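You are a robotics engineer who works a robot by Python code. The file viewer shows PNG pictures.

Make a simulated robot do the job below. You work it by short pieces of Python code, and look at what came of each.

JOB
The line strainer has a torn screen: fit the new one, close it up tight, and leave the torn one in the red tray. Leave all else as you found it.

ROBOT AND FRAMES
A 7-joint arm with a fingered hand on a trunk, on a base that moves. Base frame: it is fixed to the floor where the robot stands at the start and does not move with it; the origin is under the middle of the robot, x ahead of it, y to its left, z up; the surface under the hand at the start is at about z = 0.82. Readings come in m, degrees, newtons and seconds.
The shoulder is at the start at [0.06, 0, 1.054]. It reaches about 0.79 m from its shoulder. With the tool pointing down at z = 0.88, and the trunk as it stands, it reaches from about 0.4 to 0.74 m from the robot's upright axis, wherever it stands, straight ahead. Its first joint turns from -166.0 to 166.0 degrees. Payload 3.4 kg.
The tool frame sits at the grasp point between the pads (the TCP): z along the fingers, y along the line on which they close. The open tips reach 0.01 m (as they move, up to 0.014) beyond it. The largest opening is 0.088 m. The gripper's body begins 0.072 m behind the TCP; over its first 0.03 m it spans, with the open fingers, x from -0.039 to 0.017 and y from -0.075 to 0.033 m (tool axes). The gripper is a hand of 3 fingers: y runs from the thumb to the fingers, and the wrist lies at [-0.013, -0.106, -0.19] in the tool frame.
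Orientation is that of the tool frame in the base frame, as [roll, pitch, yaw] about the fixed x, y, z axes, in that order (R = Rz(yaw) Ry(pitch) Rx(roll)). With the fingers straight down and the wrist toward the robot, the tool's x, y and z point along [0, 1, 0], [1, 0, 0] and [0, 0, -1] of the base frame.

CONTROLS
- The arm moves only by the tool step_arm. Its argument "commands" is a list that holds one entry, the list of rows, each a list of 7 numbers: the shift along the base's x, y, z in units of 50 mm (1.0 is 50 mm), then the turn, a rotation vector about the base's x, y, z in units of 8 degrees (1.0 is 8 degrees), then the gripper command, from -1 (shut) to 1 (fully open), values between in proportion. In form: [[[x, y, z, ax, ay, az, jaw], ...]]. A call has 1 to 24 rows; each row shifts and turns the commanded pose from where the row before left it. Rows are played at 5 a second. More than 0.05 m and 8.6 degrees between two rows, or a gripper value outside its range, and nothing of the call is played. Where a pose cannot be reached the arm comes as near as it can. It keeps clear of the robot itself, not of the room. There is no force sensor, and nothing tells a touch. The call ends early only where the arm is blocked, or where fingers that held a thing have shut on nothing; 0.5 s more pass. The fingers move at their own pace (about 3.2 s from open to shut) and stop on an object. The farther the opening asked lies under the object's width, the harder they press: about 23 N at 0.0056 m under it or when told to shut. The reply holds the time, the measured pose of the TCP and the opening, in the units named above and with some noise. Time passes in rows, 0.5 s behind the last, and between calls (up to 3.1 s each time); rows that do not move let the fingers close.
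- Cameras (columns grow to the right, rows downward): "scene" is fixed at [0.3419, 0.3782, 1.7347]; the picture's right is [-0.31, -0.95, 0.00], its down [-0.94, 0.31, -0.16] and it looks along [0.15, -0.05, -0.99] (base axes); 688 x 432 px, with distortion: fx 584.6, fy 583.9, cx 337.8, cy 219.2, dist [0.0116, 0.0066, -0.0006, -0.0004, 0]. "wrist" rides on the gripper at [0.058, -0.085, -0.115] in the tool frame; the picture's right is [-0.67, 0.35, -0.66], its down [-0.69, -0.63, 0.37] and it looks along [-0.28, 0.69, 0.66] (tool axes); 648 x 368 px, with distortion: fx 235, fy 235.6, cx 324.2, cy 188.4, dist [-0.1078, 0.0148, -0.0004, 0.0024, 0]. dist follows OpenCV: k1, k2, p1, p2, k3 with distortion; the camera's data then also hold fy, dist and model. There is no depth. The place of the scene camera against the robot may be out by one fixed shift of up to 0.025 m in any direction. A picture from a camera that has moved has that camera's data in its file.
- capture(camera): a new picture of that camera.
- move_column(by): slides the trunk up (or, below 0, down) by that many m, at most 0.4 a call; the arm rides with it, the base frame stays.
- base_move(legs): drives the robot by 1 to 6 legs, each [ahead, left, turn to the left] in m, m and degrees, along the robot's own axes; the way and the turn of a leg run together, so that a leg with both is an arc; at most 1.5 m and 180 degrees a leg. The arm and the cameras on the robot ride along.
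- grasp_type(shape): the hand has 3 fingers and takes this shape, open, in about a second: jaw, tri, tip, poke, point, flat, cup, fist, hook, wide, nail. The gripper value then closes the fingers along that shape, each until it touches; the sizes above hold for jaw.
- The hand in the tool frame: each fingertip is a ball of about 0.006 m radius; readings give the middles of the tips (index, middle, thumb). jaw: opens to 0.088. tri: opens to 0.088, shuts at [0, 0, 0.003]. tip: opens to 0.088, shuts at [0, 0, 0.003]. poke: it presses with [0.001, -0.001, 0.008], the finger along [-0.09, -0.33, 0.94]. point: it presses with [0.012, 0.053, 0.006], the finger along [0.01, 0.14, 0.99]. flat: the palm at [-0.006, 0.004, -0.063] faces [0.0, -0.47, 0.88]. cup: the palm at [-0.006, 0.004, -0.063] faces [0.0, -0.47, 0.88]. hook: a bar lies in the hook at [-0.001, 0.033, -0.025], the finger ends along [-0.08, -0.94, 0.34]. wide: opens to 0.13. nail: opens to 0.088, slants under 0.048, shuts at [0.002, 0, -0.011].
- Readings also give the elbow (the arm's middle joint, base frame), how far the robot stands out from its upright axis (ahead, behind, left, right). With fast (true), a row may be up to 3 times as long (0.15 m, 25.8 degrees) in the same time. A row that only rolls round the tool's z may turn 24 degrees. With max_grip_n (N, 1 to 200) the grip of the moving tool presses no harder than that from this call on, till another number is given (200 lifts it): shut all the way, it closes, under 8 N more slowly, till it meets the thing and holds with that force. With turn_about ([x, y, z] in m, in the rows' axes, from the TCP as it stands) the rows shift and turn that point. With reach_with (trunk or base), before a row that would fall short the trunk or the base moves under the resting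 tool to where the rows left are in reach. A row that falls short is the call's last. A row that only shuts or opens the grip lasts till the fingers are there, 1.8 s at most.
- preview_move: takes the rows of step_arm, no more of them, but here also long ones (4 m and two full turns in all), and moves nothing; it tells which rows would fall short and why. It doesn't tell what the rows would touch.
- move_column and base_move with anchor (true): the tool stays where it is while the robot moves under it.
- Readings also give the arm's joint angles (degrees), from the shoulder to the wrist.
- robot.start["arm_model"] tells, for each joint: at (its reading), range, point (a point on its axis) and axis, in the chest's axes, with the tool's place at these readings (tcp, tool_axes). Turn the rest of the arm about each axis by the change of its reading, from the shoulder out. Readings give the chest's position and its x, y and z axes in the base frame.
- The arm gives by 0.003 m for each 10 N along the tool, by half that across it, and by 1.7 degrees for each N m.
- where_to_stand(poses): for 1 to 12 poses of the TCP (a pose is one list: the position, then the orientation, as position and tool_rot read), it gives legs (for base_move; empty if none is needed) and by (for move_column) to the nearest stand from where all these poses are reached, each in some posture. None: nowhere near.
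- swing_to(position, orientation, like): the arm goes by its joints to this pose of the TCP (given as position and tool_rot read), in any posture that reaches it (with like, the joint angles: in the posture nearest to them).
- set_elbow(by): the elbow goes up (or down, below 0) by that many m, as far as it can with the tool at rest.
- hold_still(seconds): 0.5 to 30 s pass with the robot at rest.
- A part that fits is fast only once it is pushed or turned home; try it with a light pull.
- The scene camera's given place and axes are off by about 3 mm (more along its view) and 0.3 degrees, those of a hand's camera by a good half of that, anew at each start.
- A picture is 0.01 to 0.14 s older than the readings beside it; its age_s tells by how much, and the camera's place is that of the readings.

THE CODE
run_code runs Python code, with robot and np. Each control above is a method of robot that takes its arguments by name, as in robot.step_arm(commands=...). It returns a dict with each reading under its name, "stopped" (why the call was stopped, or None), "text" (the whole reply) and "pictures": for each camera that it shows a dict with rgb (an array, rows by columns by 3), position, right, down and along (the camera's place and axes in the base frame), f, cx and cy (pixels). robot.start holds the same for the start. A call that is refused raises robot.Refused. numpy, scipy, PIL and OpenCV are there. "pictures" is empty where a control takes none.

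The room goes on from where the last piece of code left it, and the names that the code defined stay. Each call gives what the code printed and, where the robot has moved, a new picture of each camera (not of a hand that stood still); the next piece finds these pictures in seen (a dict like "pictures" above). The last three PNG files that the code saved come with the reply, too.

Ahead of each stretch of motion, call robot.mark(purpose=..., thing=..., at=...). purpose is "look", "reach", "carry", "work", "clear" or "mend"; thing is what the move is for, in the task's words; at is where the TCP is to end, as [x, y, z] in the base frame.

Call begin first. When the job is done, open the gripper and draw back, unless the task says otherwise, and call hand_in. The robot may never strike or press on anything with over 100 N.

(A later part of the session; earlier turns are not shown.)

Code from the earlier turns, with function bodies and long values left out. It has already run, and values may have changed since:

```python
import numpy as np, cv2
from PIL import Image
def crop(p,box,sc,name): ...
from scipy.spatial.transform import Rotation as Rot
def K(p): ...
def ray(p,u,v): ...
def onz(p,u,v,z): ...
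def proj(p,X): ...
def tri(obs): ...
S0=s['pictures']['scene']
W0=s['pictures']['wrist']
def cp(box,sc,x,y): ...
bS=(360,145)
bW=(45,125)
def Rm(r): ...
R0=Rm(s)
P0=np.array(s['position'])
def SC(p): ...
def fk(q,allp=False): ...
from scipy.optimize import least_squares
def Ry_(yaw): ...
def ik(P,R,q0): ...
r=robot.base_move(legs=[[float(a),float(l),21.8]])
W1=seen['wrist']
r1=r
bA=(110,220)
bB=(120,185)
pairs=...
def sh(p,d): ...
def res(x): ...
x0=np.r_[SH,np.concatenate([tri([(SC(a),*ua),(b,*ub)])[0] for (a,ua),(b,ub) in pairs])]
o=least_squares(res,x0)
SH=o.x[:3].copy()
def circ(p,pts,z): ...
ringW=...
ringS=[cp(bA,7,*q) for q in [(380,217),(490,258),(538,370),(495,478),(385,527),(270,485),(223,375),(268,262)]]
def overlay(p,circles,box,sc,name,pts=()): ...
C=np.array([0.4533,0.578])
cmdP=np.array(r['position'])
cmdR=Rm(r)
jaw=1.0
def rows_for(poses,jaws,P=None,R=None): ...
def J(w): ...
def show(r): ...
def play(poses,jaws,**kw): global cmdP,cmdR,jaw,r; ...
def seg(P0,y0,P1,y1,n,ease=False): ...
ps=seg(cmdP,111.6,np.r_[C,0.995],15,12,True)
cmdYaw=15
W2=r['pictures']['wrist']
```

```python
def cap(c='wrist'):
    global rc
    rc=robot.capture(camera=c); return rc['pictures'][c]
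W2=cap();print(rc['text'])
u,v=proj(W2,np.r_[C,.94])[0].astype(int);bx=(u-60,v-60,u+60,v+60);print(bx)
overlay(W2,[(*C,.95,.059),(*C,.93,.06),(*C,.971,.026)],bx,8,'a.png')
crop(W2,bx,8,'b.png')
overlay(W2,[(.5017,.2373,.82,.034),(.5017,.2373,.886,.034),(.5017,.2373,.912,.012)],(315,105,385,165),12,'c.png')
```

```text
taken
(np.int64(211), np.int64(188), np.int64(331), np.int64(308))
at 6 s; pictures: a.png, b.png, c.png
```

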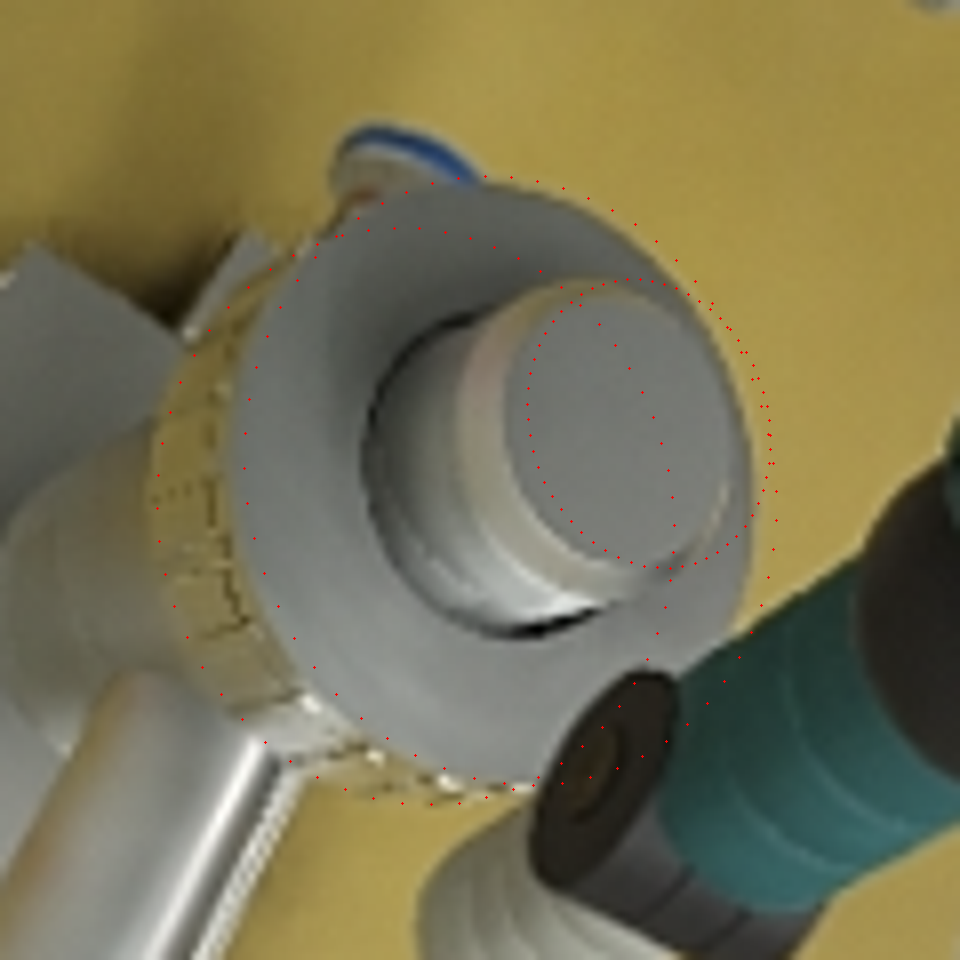

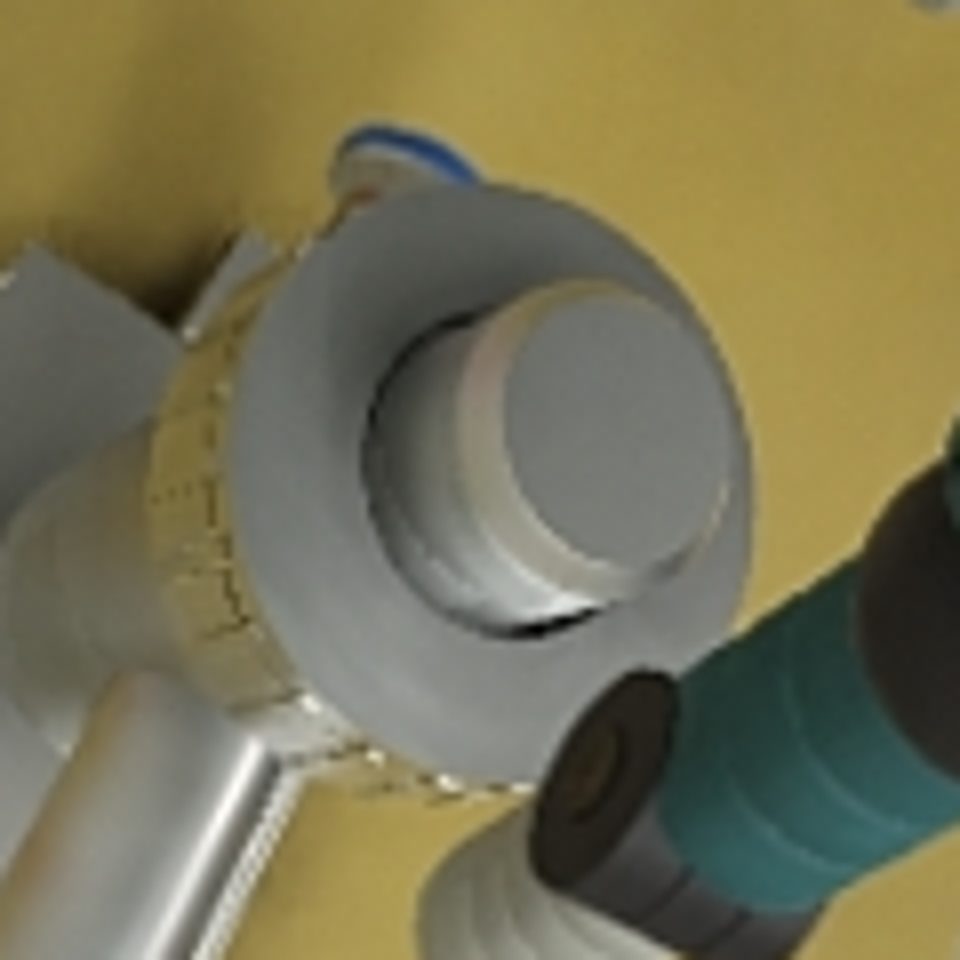

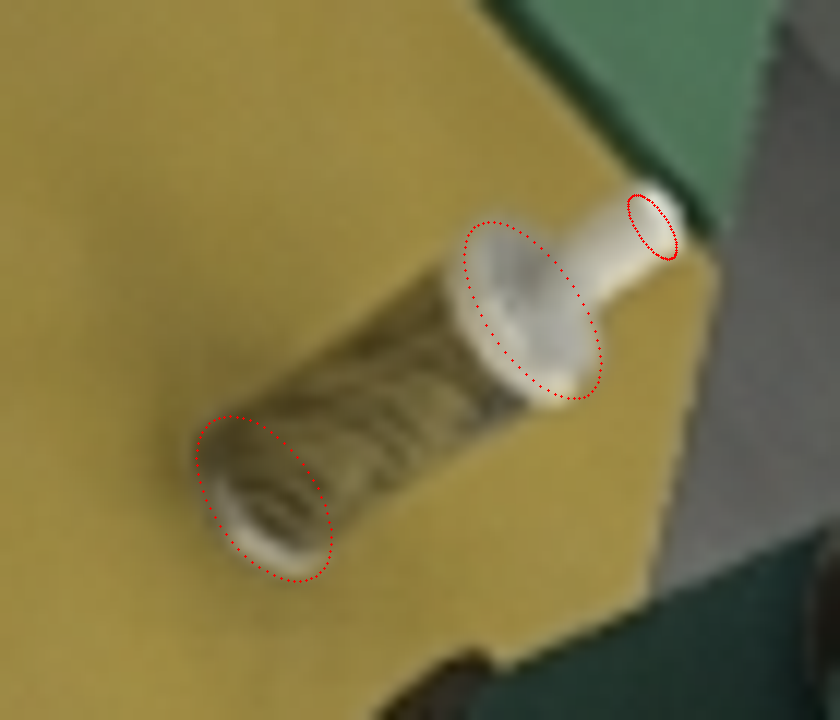

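```python
print(rc.keys())
CAMP=R0.T@(np.array(W0['position'])-P0);CAMR=R0.T@np.array([W0['right'],W0['down'],W0['along']]).T
print(CAMP,Rm(r1).T@(np.array(W1['position'])-r1['position']))
def tool_from(p):
    Rr=np.array([p['right'],p['down'],p['along']]).T@CAMR.T; return np.array(p['position'])-Rr@CAMP,Rr
Pn,Rn=tool_from(W2);print(Pn,Rot.from_matrix(Rn).as_euler('xyz',degrees=True))
ringW2=[cp(bx,8,*q) for q in [(480,183),(600,216),(700,315),(753,470),(742,600),(520,785),(400,762),(290,665),(235,500),(260,330),(360,212)]]
for z in (.94,.945,.95,.955): print(z,circ(W1,ringW,z),circ(W2,ringW2,z),circ(SC(S0),ringS,z))
print(tri([(W1,*cp(bB,8,727,398)),(W2,*cp(bx,8,617,430))]))
print(tri([(W0,*cp(bW,10,357,178)),(W2,*cp((315,105),12,657,216))]))
print(tri([(W0,*cp(bW,10,377,315)),(W2,*cp((315,105),12,530,300))]))
print(tri([(W0,*cp(bW,10,424,565)),(W2,*cp((315,105),12,262,497))]))
```

```text
dict_keys(['stopped', 'text', 'taken', 'pictures'])
[ 0.0582 -0.0862 -0.1138] [ 0.0584 -0.0862 -0.1146]
[0.4531 0.5765 0.9958] [-179.8465   -0.3213   15.2662]
0.94 [0.4567 0.5784 0.061  0.0002] [0.4523 0.5739 0.0615 0.0003] [0.4549 0.581  0.0599 0.0004]
0.945 [0.455  0.5781 0.0598 0.0002] [0.4533 0.5769 0.0597 0.0003] [0.4541 0.5797 0.0595 0.0004]
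0.95 [0.4532 0.5778 0.0585 0.0002] [0.4543 0.5799 0.0579 0.0003] [0.4533 0.5784 0.0591 0.0004]
0.955 [0.4515 0.5776 0.0572 0.0002] [0.4552 0.5828 0.0561 0.0003] [0.4526 0.5771 0.0588 0.0004]
(array([0.4537, 0.5781, 0.9654]), [0.0001, 0.0001])
(array([0.5023, 0.237 , 0.9133]), [0.0005, 0.0005])
(array([0.5024, 0.237 , 0.8859]), [0.0011, 0.0011])
(array([0.5017, 0.2371, 0.8193]), [0.0005, 0.0005])
at 6 s; pictures: none, as the robot has not moved
```

```python
C=np.array([0.4538,0.5782])
robot.mark(purpose='reach',thing='line strainer cap',at=[*map(float,C),0.943])
ps=seg(cmdP,15,np.r_[C+[0,0.0005],0.9425],15,4,True);ps+=[ps[-1]]
play(ps,[J(.084),J(.08),J(.076),J(.074),-1.0])
def look(name='a.png',circles=(),c=None,h=70,sc=7):
    global Wl,bx
    Wl=cap();Pn,Rn=tool_from(Wl);print('now',Pn,'err',((Pn-cmdP)*1000).round(1),Rot.from_matrix(Rn@cmdR.T).as_rotvec(degrees=True).round(2))
    u,v=proj(Wl,Pn if c is None else c)[0].astype(int);bx=(int(u-h),int(v-h),int(u+h),int(v+h));print(bx)
    overlay(Wl,circles,bx,sc,name);return Wl
W3=look(circles=[(*C,.947,.059),(*C,.929,.06)])
```

```text
t 8.8 pos [0.4539, 0.5792, 0.9417] rot [-179.9, -0.2, 15.3] open 0.0695 q [-15.5, 38.1, 12.1, 78.8, -37.8, 87.4, 132.7] stop None 
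   err mm [ 0.1  0.5 -0.8] rot err [ 0.15 -0.17  0.3 ] tips [[0.0055, 0.0337, 0.0067], [-0.0102, 0.0321, 0.004], [-0.0003, -0.032, 0.0042]]
now [0.4544 0.5773 0.9418] err [ 0.6 -1.4 -0.7] [ 0.37 -0.26  0.28]
(245, 160, 385, 300)
at 9 s; pictures: scene, wrist, a.png
```

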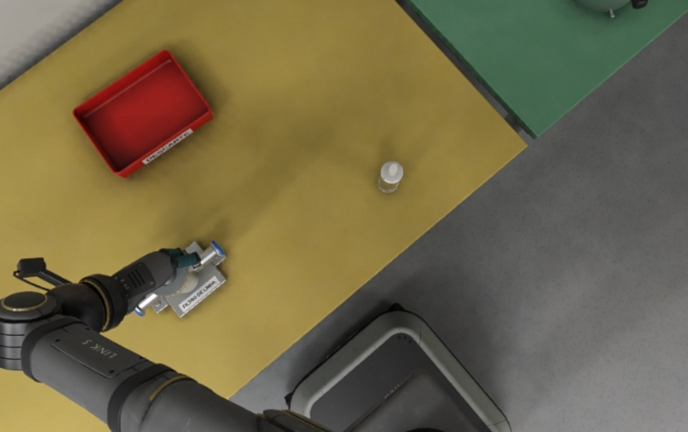

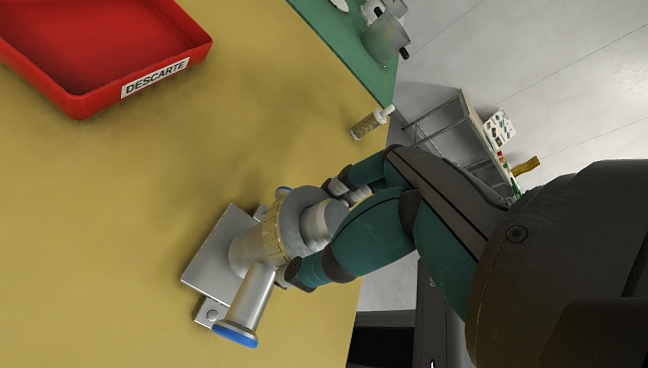

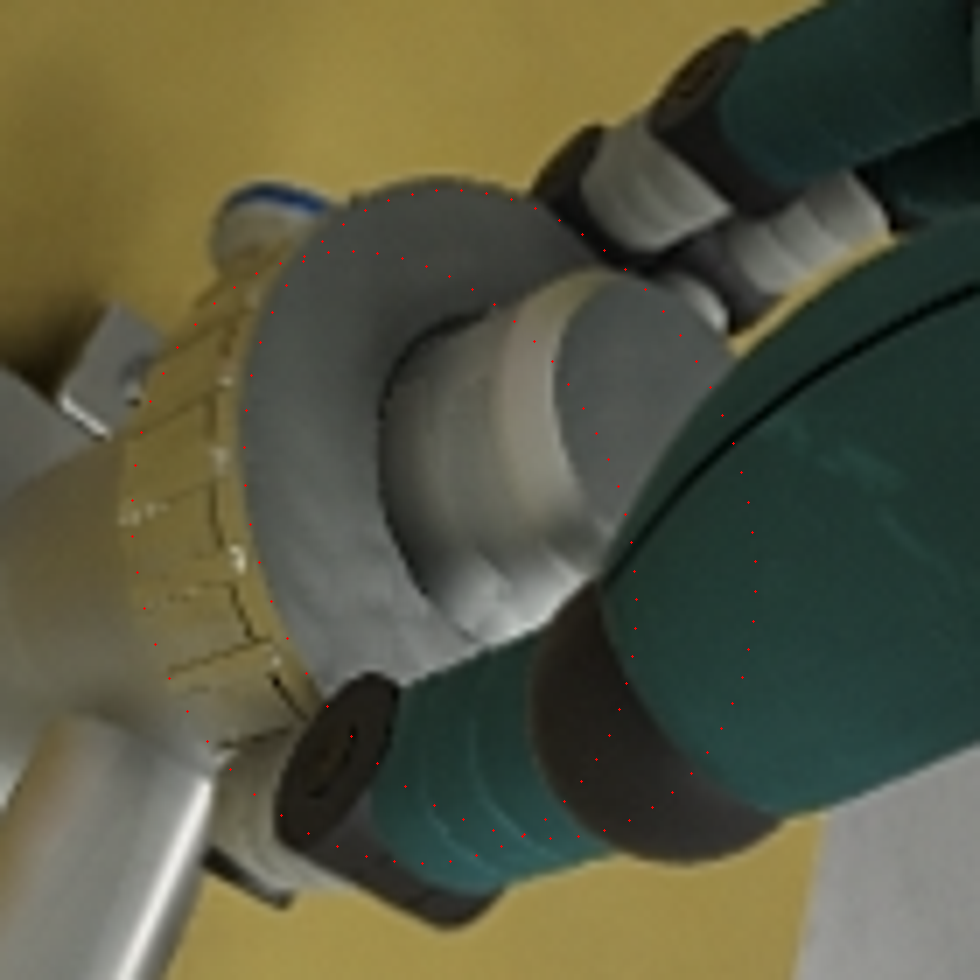

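```python
robot.mark(purpose='work',thing='line strainer cap',at=[*map(float,C),0.943])
def turn(yaws,dz=0.0,j=None,**kw):
    global cmdYaw
    j=jaw if j is None else j;y0=cmdYaw;P=cmdP.copy()
    ps=[(P+[0,0,dz*(y-y0)/(yaws[-1]-y0)],Ry_(y)) for y in yaws]
    cmdYaw=yaws[-1];return play(ps,[j]*len(ps),**kw)
turn([19,25,33,41,49,57,65])
W4=look()
FB=(245,160,385,300)
def side(ps,name,box=FB,sc=4):
    Image.fromarray(np.hstack([np.array(Image.fromarray(p['rgb']).crop(box).resize(((box[2]-box[0])*sc,(box[3]-box[1])*sc),Image.BICUBIC)) for p in ps])).save(name)
side([W3,W4],'a.png',sc=5)
```

```text
t 11.3 pos [0.4538, 0.578, 0.9433] rot [-179.9, 0.1, 65.0] open 0.0672 q [-7.9, 20.5, 17.8, 106.3, -53.4, 54.1, 103.5] stop None 
   err mm [ 0.  -0.7  0.8] rot err [-0.05  0.13 -0.  ] tips [[0.0054, 0.033, 0.0055], [-0.0099, 0.0308, 0.0034], [-0.0003, -0.032, 0.0042]]
now [0.4561 0.5763 0.9441] err [ 2.3 -2.4  1.6] [ 0.09  0.16 -0.03]
(245, 160, 385, 300)
at 11 s; pictures: scene, wrist, a.png
```

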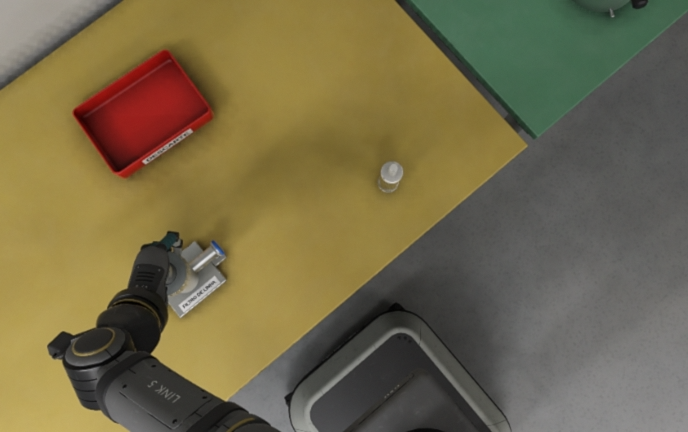

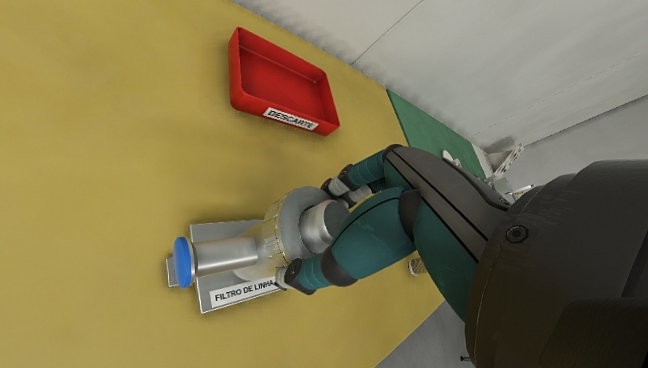

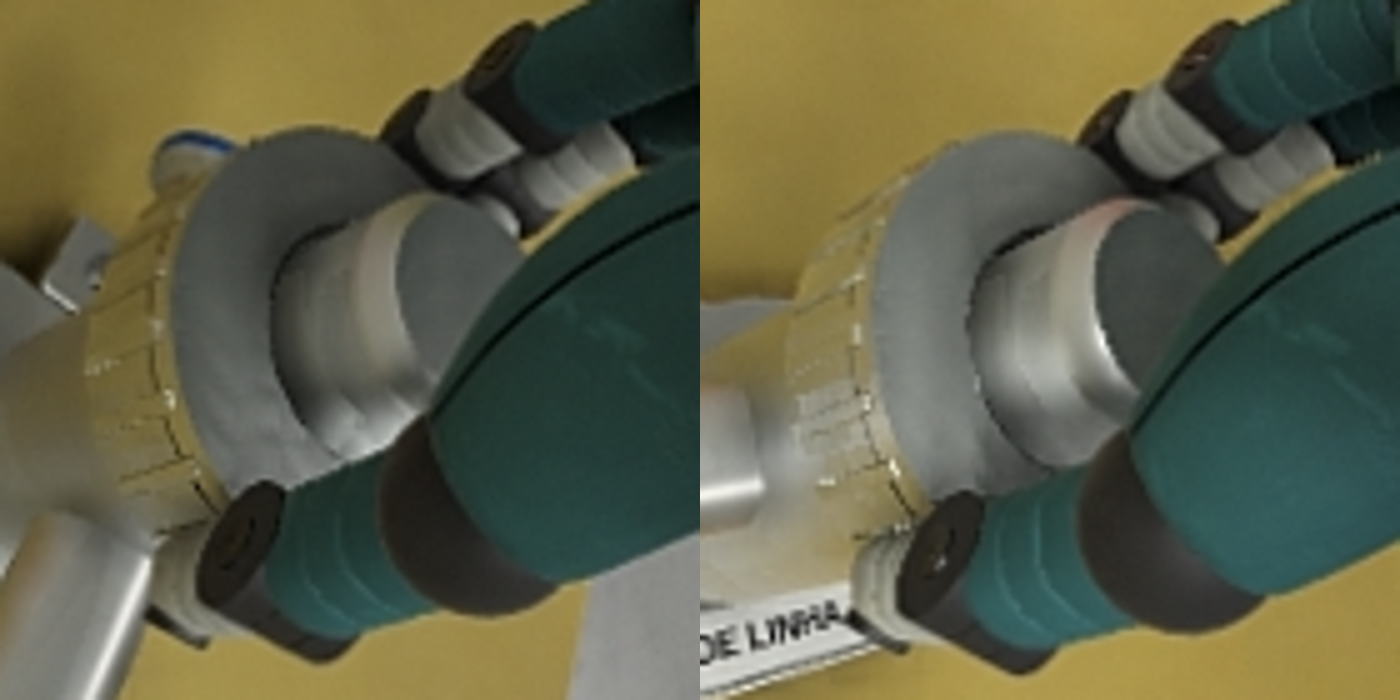

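```python
def toolcam(p):
    q=dict(p);q['position']=CAMP;q['right'],q['down'],q['along']=CAMR.T;return q
def unwrap(p,c=(0.0009,0.001),z0=-0.008,z1=0.018,Rr=0.03,img=None):
    q=toolcam(p);a=np.radians(np.arange(-90,30,0.1));z=np.arange(z0,z1,0.0001)
    A,Z=np.meshgrid(a,z);X=np.c_[c[0]+Rr*np.cos(A.ravel()),c[1]+Rr*np.sin(A.ravel()),Z.ravel()]
    uv=proj(q,X).reshape(*A.shape,2).astype(np.float32)
    return cv2.remap(p['rgb'] if img is None else img,uv[...,0],uv[...,1],cv2.INTER_CUBIC)
def avg(n=6):
    ps=[cap() for _ in range(n)];q=dict(ps[0]);q['rgb']=np.mean([p['rgb'] for p in ps],0).round().astype(np.uint8)
    for k in('position','right','down','along'):q[k]=np.mean([p[k] for p in ps],0)
    T=np.array([tool_from(p)[0] for p in ps]);print('mean',T.mean(0),'sd',T.std(0),'err',((T.mean(0)-cmdP)*1000).round(1));return q
W4a=avg()
Image.fromarray(np.vstack([unwrap(W3),unwrap(W4a)])).save('a.png')
```

```text
mean [0.4561 0.5763 0.9441] sd [0. 0. 0.] err [ 2.3 -2.4  1.6]
at 11 s; pictures: a.png
```

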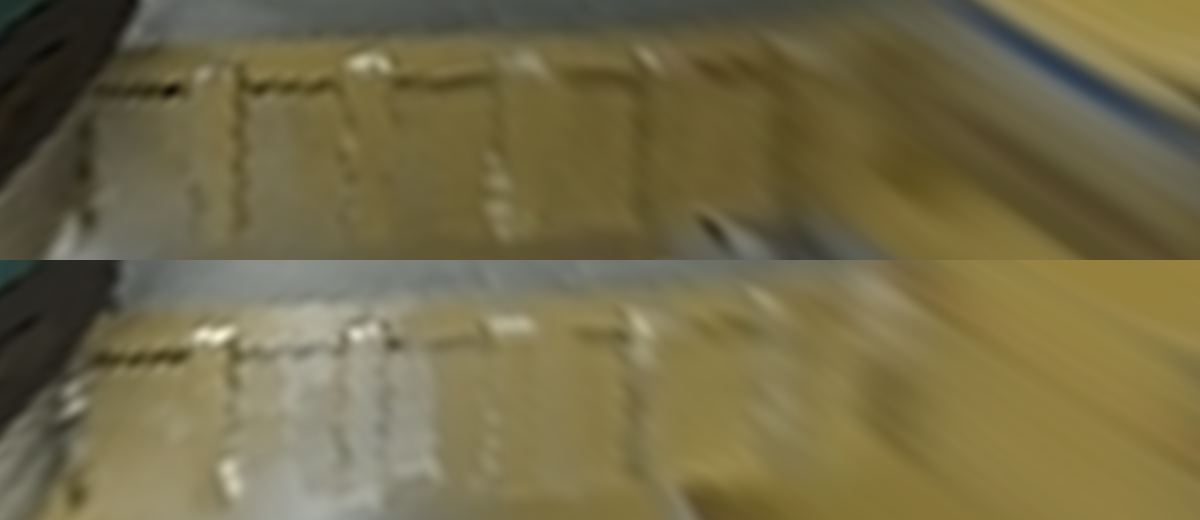

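```python
CAMP=np.array([0.058,-0.085,-0.115])
def stroke(y1,dz0=0.0,dz1=0.0,step=18,j=None,**kw):
    global cmdYaw
    j=jaw if j is None else j;y0=cmdYaw;sg=np.sign(y1-y0);P=cmdP+[0,0,dz0]
    n=int(np.ceil((abs(y1-y0)-16)/step))
    ps=[(P,Ry_(y)) for y in np.linspace(y0+8*sg,y1-8*sg,n+1)]+[(P+[0,0,dz1],Ry_(y1))]
    cmdYaw=y1;return play(ps,[j]*len(ps),**kw)
stroke(235,0.001,0.003)
W5=look()
side([W4,W5],'a.png',sc=5)
Image.fromarray(np.vstack([unwrap(W3),unwrap(W4),unwrap(W5)])).save('b.png')
```

```text
t 14.1 pos [0.454, 0.5758, 0.9449] rot [179.7, 0.2, -125.3] open 0.0658 q [35.3, 68.7, 75.6, 66.8, -27.6, 89.8, -96.7] stop None 
   err mm [ 0.2 -2.9 -1.6] rot err [ 0.34  0.13 -0.3 ] tips [[0.0036, 0.0342, 0.0053], [-0.0087, 0.0324, 0.0045], [-0.0001, -0.0318, 0.0038]]
now [0.4542 0.577  0.9436] err [ 0.4 -1.7 -2.9] [ 0.24  0.14 -0.37]
(243, 162, 383, 302)
at 14 s; pictures: scene, wrist, a.png, b.png
```

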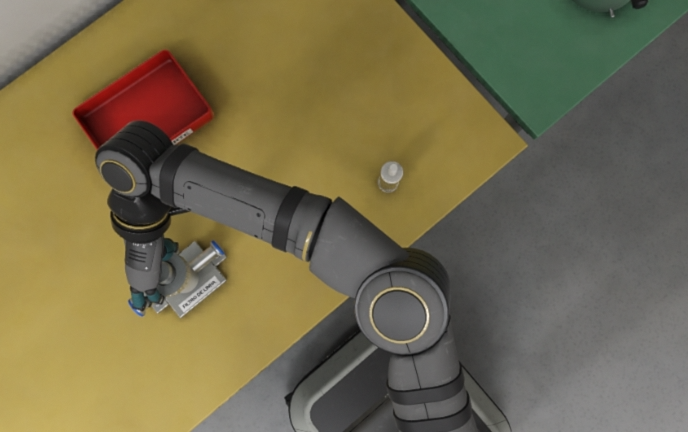

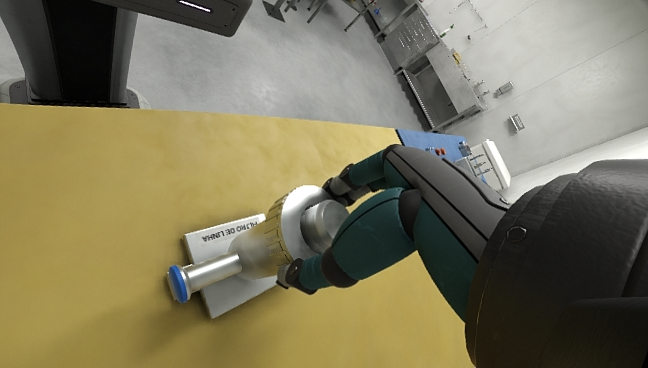

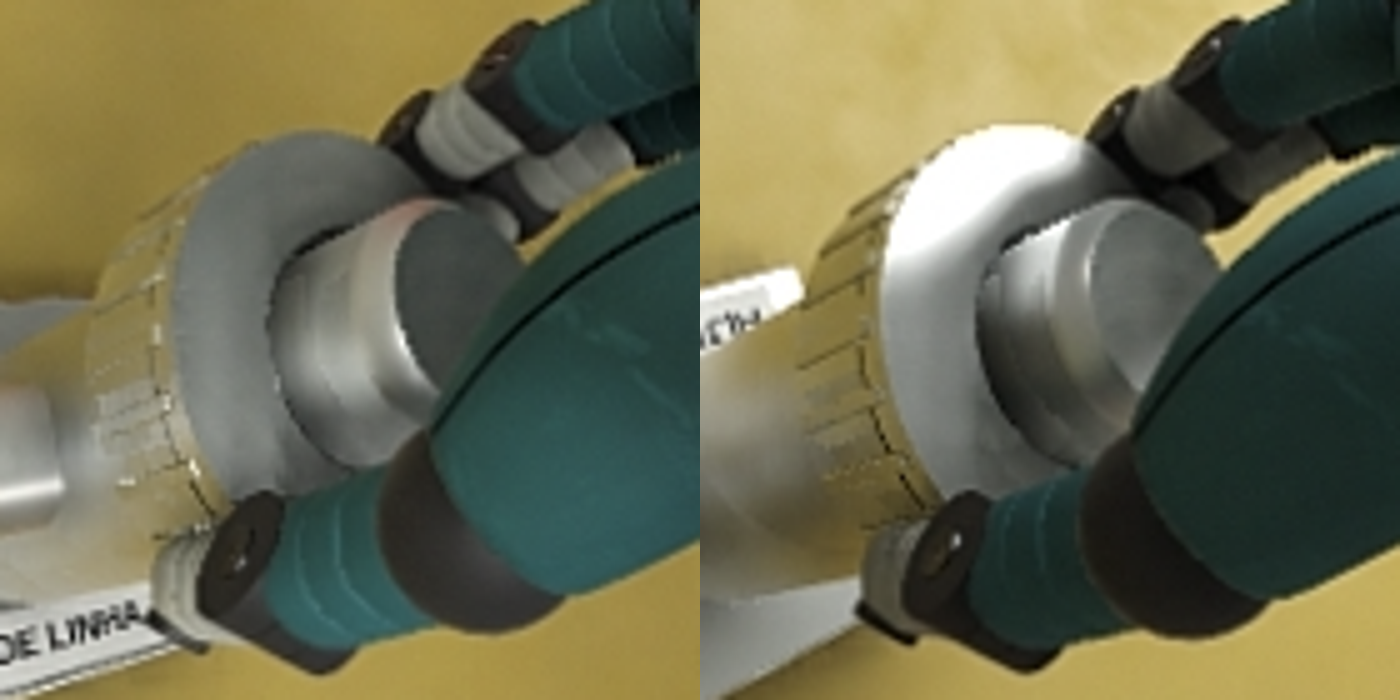

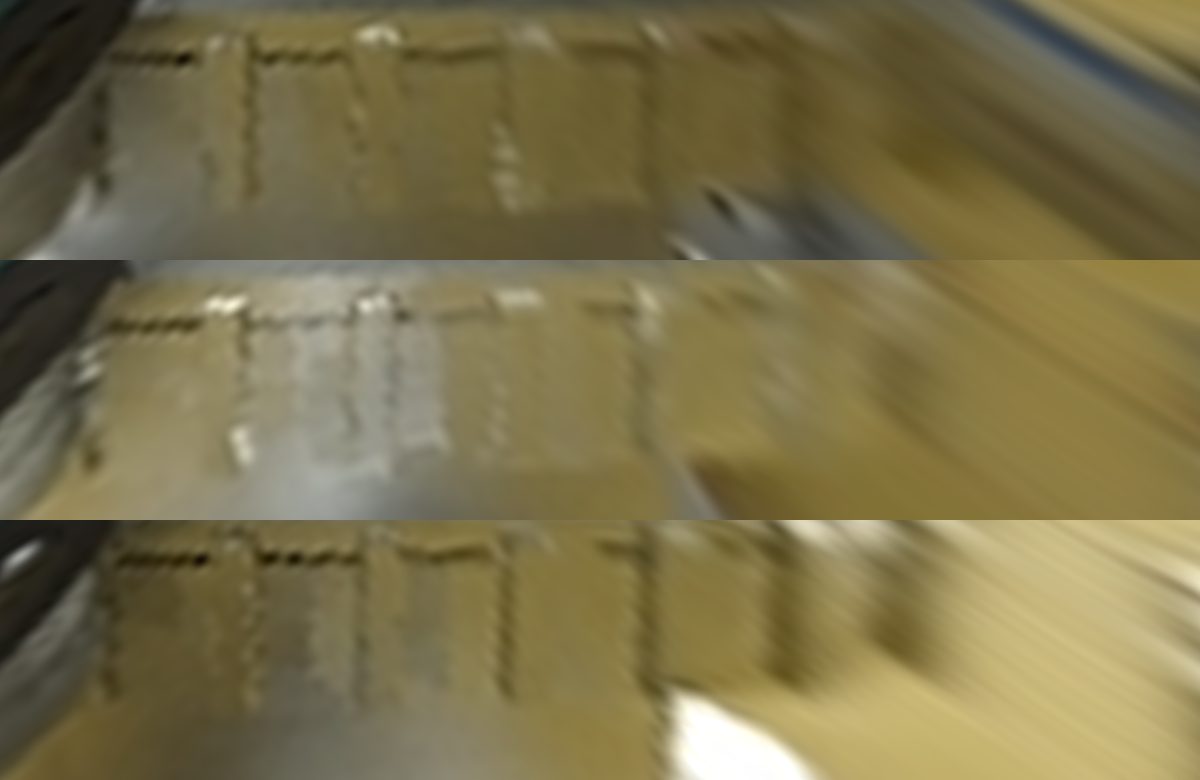

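```python
crop(W5,(255,175,365,285),9,'a.png');crop(W3,(255,175,365,285),9,'b.png')
S5=cap('scene');crop(S5,(110,220,250,340),7,'c.png')
print(r['text'])
```

```text
t: 14.1
position: [0.454, 0.5758, 0.9449]
tool_rot: [179.7, 0.2, -125.3]
opening: 0.0658
shape: jaw
fingertips: [[0.0036, 0.0342, 0.0053], [-0.0087, 0.0324, 0.0045], [-0.0001, -0.0318, 0.0038]]
joint angles: [35.3, 68.7, 75.6, 66.8, -27.6, 89.8, -96.7]
elbow: [0.3232, 0.3075, 1.1395]
joints allow a turn about the tool's z of: [110.0, -40.0]
trunk travel left (down, up): [-0.527, 0.063]
robot x, y, heading: [0.0235, 0.3121, 21.5]
stands out: [0.624, 0.277, 0.271, 0.263]
chest position: [0.0217, 0.3129, 1.0549]
chest axes: [[0.9298, 0.3681, -0.0004], [-0.3681, 0.9298, -0.0008], [0.0001, 0.0009, 1.0]]
at 14 s; pictures: a.png, b.png, c.png
```

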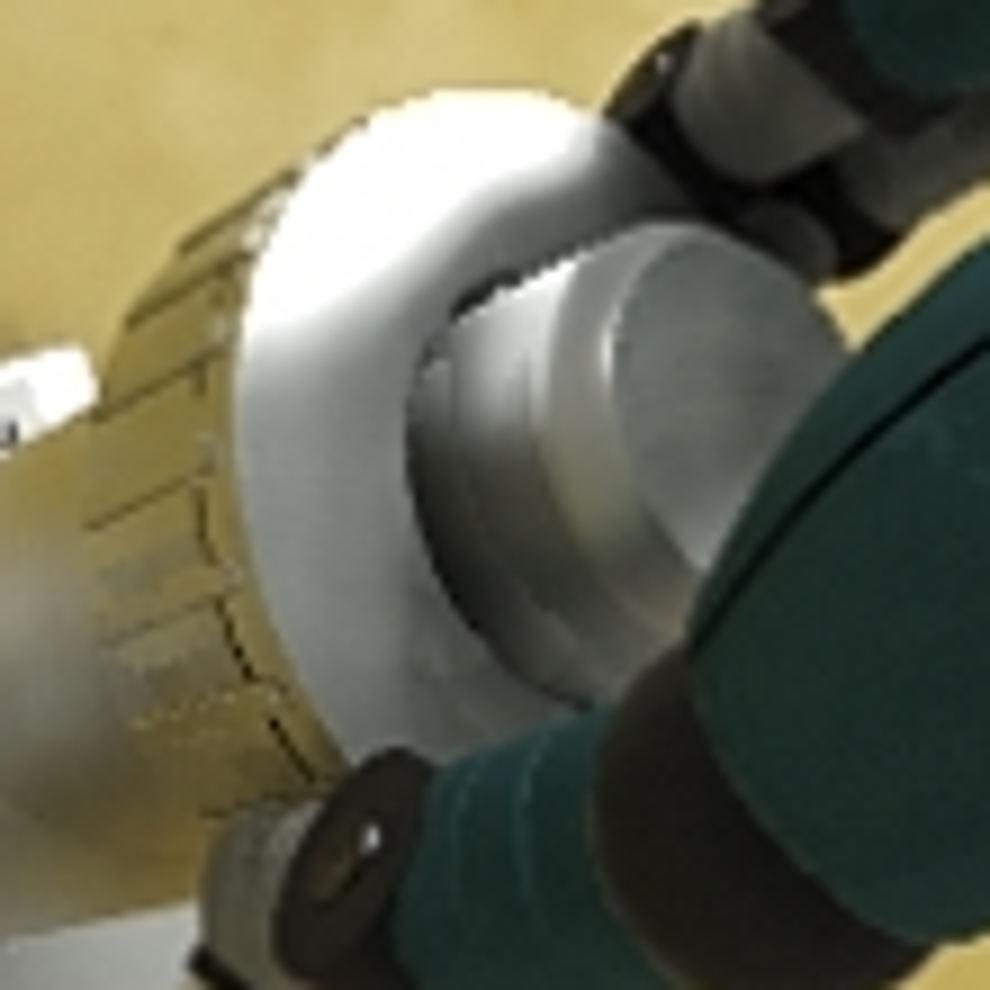

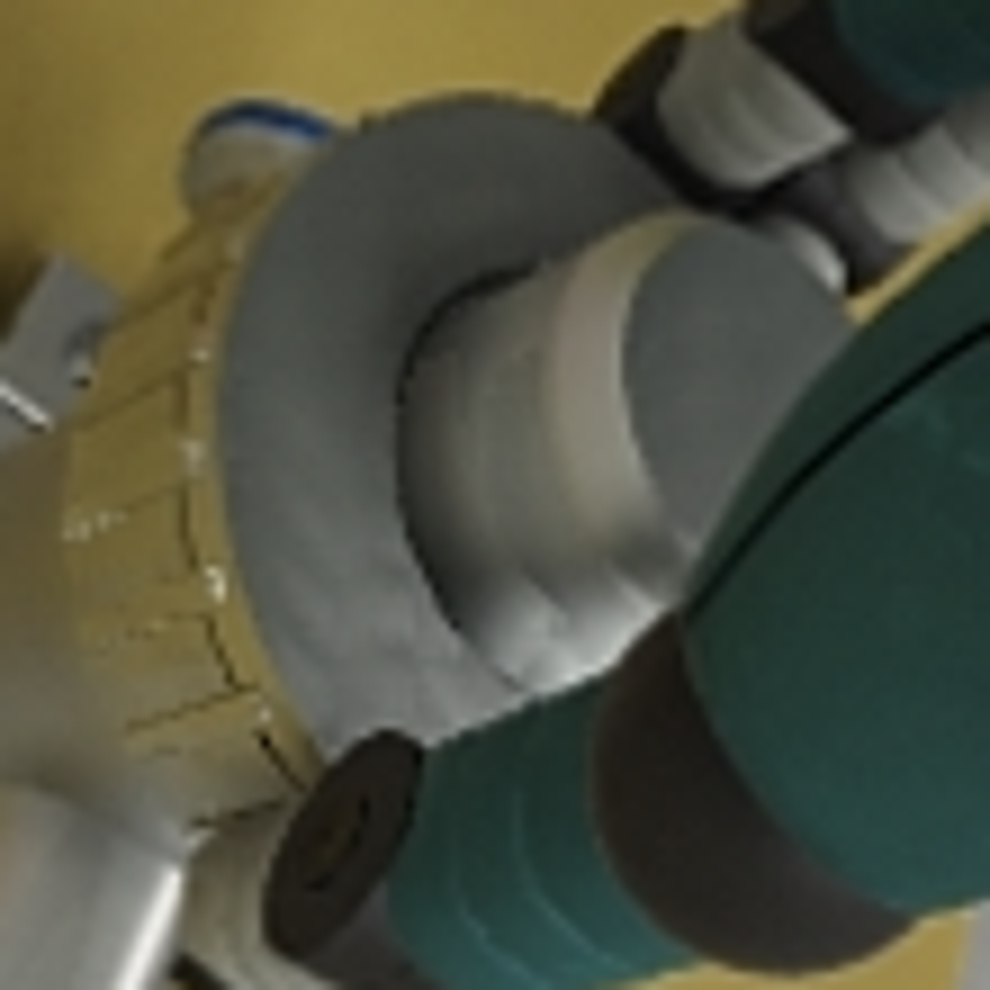

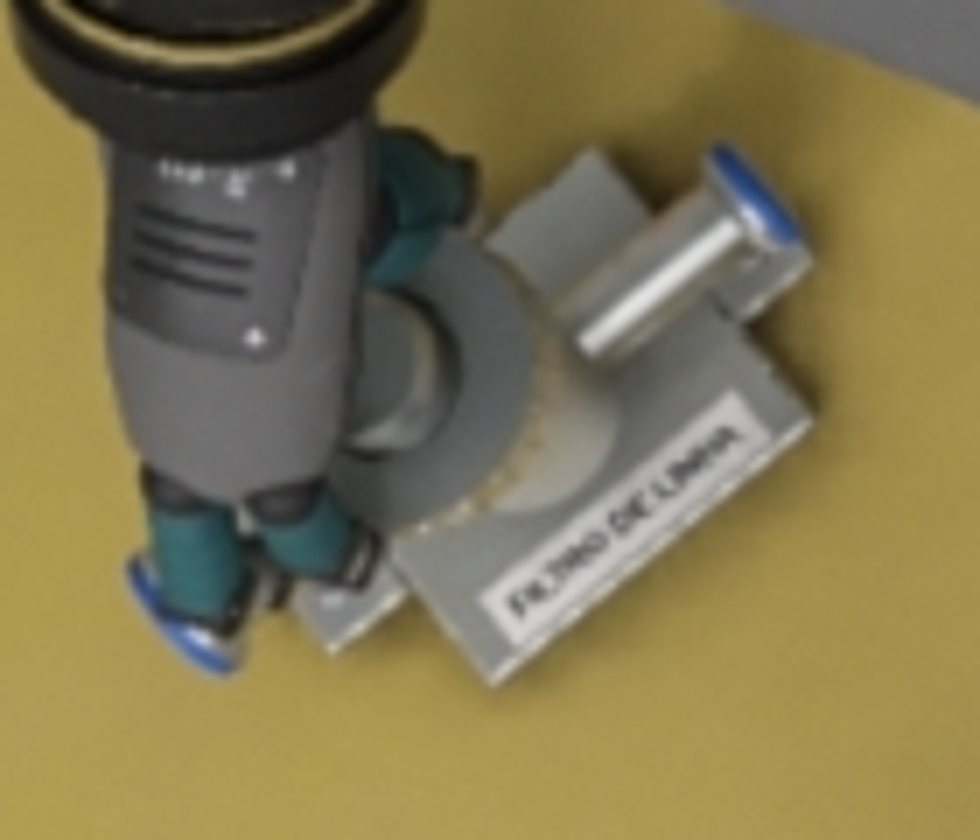

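```python
bF=(255,175)
def fitpair(p,ring,dome,dr=0.059,dd=None):
    q=toolcam(p)
    def f(x):
        a=np.array([onz(q,*u,x[2])[:2] for u in ring]);b=np.array([onz(q,*u,x[3])[:2] for u in dome])
        return np.r_[np.linalg.norm(a-x[:2],axis=1)-dr/2,np.linalg.norm(b-x[:2],axis=1)-(x[4] if dd is None else dd)/2]*1000
    o=least_squares(f,[0,0,-.005,-.024,.025]);return o.x*1000,(o.x[2]-o.x[3])*1000,np.std(o.fun)
g=lambda L:[cp(bF,9,*q) for q in L]
print(fitpair(W3,g([(470,92),(590,120),(660,185),(350,130),(255,250),(218,420),(240,570),(300,720)]),g([(700,222),(645,275),(623,370),(640,470),(690,545),(790,255),(845,315)])))
print(fitpair(W5,g([(485,88),(600,115),(680,185),(365,125),(272,240),(236,420),(258,580),(325,730)]),g([(690,238),(637,285),(613,380),(632,480),(690,560),(780,265),(840,330)])))
```

```text
(array([ -0.1004,   2.836 ,  -3.1093, -22.689 ,  24.8923]), np.float64(19.579700770793995), np.float64(0.4594463517510912))
(array([ -0.4333,   2.7574,  -4.6396, -21.5227,  24.6953]), np.float64(16.883112097007317), np.float64(0.41553747898496135))
at 14 s; pictures: none, as the robot has not moved
```

```python
C=np.array([0.4541,0.5778])
def rewind(y1,z,w=0.08):
    global cmdYaw
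    y0=cmdYaw;sg=np.sign(y1-y0);P=np.r_[C,z]
    n=int(np.ceil((abs(y1-y0)-16)/21))
    ps=[(cmdP.copy(),cmdR)]+[(P,Ry_(y)) for y in np.linspace(y0+8*sg,y1-8*sg,n+1)]+[(P,Ry_(y1))]*2
    cmdYaw=y1;return play(ps,[J(w)]*(len(ps)-1)+[-1.0])
robot.mark(purpose='work',thing='line strainer nut',at=[*map(float,C),0.945])
rewind(15,0.9452)
W6=look()
stroke(235,0.001,0.004)
W7=look()
side([W6,W7],'a.png',box=(255,175,365,285),sc=7)
Image.fromarray(np.vstack([unwrap(W5),unwrap(W6),unwrap(W7)])).save('b.png')
```

```text
t 20.1 pos [0.4558, 0.5769, 0.9447] rot [-179.9, 0.1, 15.0] open 0.0476 q [-16.5, 38.0, 10.4, 78.1, -36.8, 87.9, 131.7] stop None 
   err mm [ 1.7 -0.9 -0.5] rot err [ 0.07  0.12 -0.  ] tips [[0.0045, 0.0303, 0.003], [-0.0096, 0.0315, 0.0027], [0.0002, -0.0345, 0.0027]]
now [0.4546 0.5773 0.9454] err [ 0.5 -0.5  0.2] [ 0.07  0.01 -0.02]
(243, 162, 383, 302)
t 23.5 pos [0.4547, 0.5762, 0.949] rot [179.8, 0.0, -125.1] open 0.0467 q [34.6, 66.6, 73.3, 66.5, -24.9, 89.8, -97.8] stop None 
   err mm [ 0.6 -1.6 -1.2] rot err [ 0.11  0.16 -0.1 ] tips [[0.0055, 0.0325, 0.0036], [-0.0084, 0.0319, 0.0032], [0.0001, -0.0331, 0.0019]]
now [0.4535 0.5771 0.9481] err [-0.6 -0.7 -2.1] [ 0.08  0.16 -0.19]
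(243, 162, 383, 302)
at 24 s; pictures: scene, wrist, a.png, b.png
```

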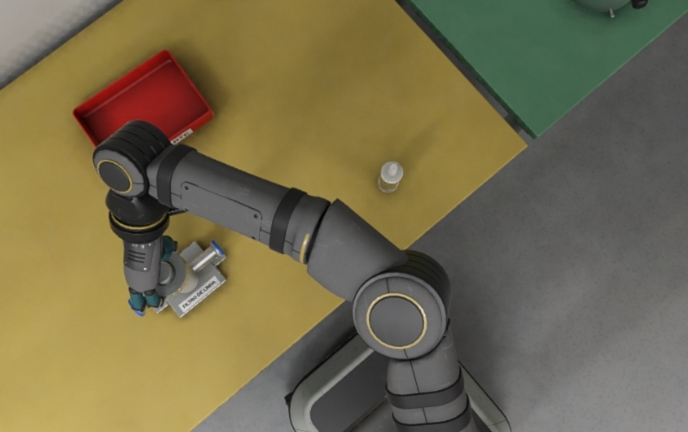

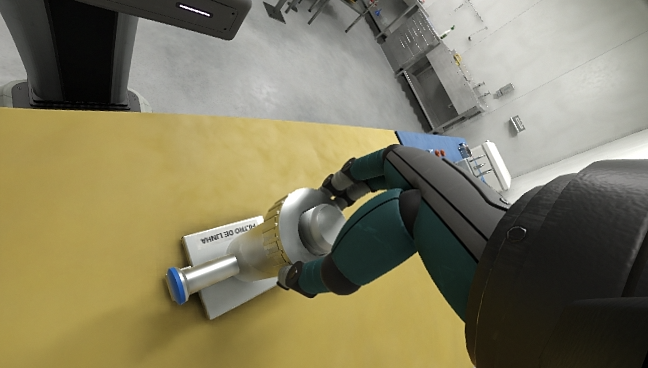

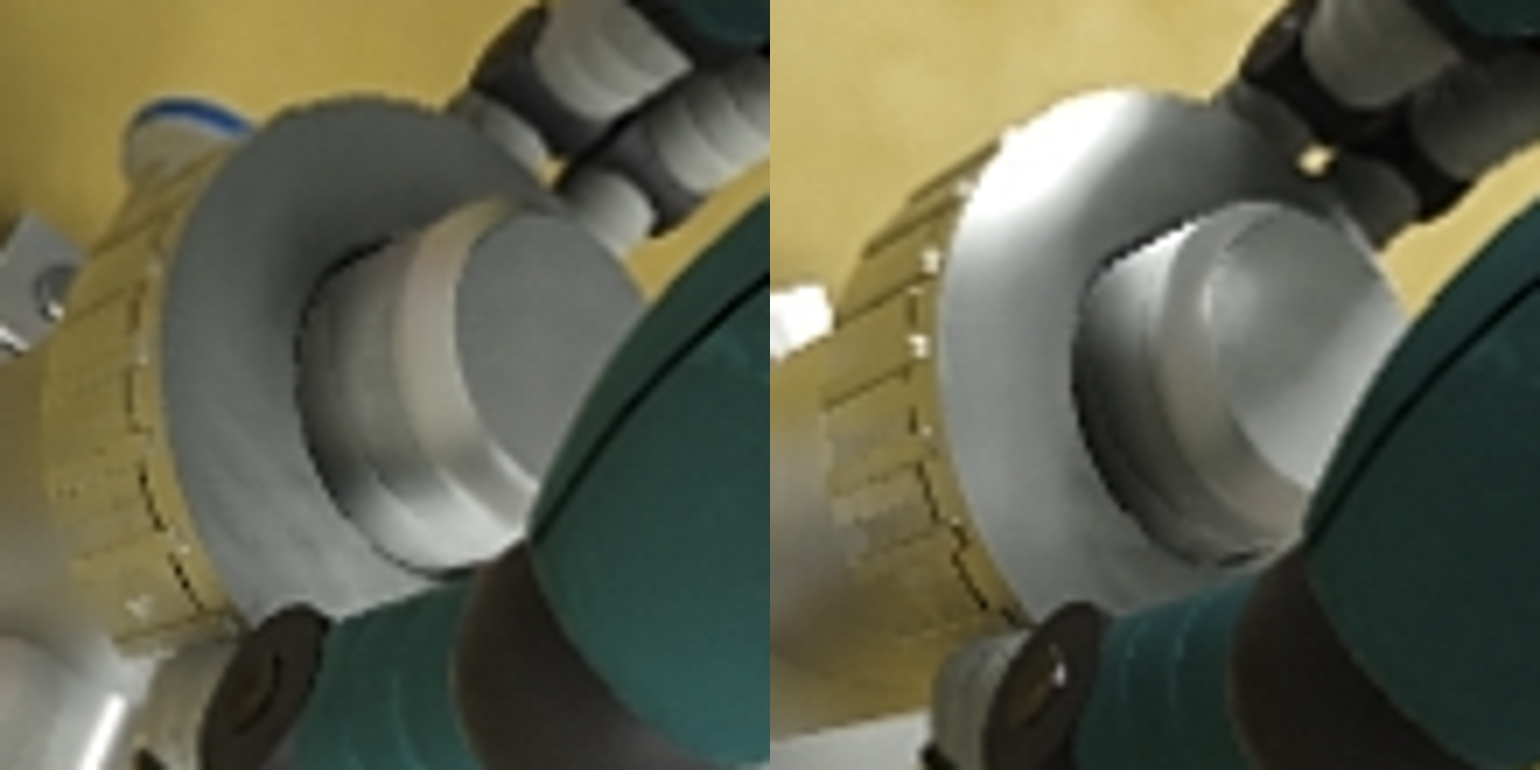

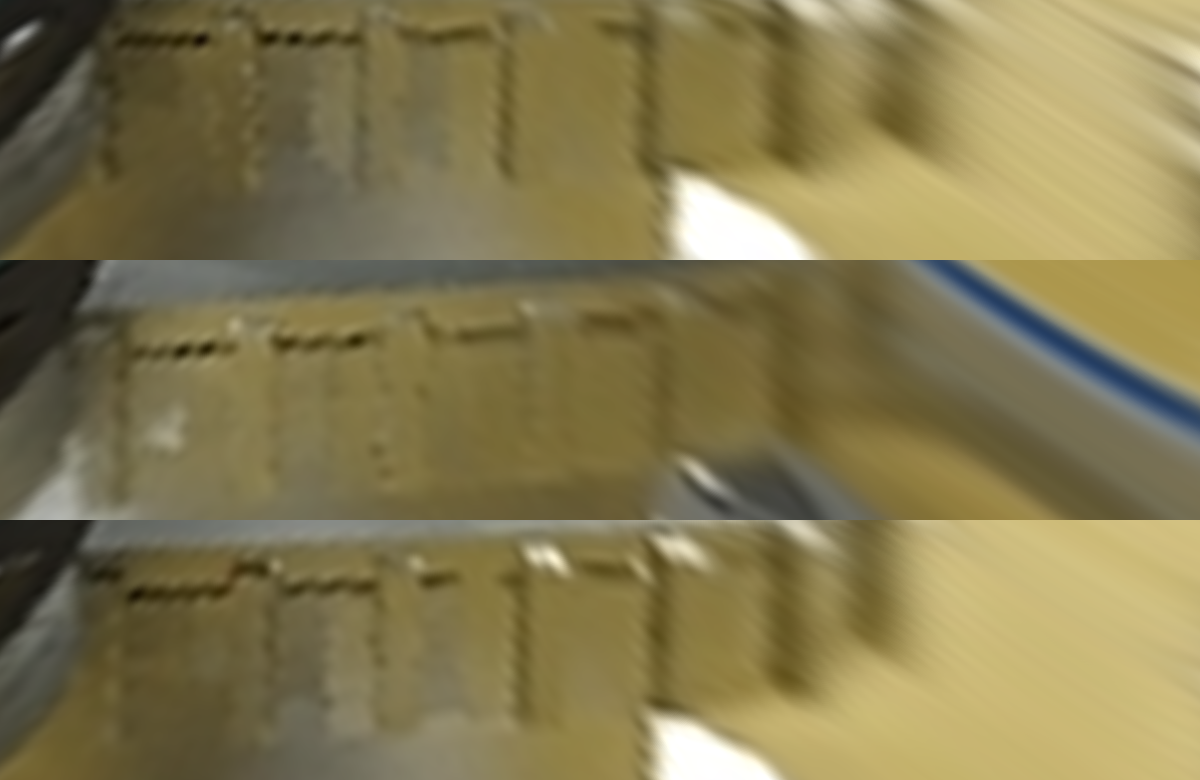

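```python
g7=lambda L,o=0:[cp(bF,7,q[0]-o,q[1]) for q in L]
print(fitpair(W6,g7([(355,97),(450,115),(520,165),(265,128),(195,205),(161,330),(180,470),(240,605)]),g7([(535,205),(478,240),(455,320),(470,400),(520,470),(600,238),(640,285)]),dd=.0248))
print(fitpair(W7,g7([(1130,90),(1220,108),(1295,160),(1040,120),(970,200),(937,330),(958,470),(1020,605)],770),g7([(1275,213),(1228,248),(1207,320),(1225,405),(1285,478),(1350,248),(1398,320)],770),dd=.0248))
```

```text
(array([ -0.847 ,   0.6951,  -2.8795, -19.7913,  25.    ]), np.float64(16.911761914389736), np.float64(0.24290665882807191))
(array([ -1.048 ,   1.8465,  -2.5964, -16.2471,  25.    ]), np.float64(13.650750935432113), np.float64(0.24705369450000694))
at 24 s; pictures: none, as the robot has not moved
```

```python
robot.mark(purpose='work',thing='line strainer nut',at=[*map(float,C),0.954])
play([(cmdP+[0,0,0.003],cmdR)],[-1.0])
W8=look()
side([W7,W8],'a.png',box=(255,175,365,285),sc=7)
```

```text
t 24.1 pos [0.455, 0.5765, 0.9484] rot [179.8, 0.0, -124.7] open 0.0461 q [34.3, 66.5, 73.3, 66.2, -24.9, 90.3, -98.0] stop None 
   err mm [ 0.9 -1.3 -4.8] rot err [0.11 0.16 0.3 ] tips [[0.005, 0.0319, 0.0028], [-0.0084, 0.0319, 0.0032], [0.0001, -0.0331, 0.0019]]
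now [0.4534 0.5765 0.9482] err [-0.7 -1.3 -5. ] [-0.2   0.09  0.33]
(243, 162, 383, 302)
at 24 s; pictures: scene, wrist, a.png
```

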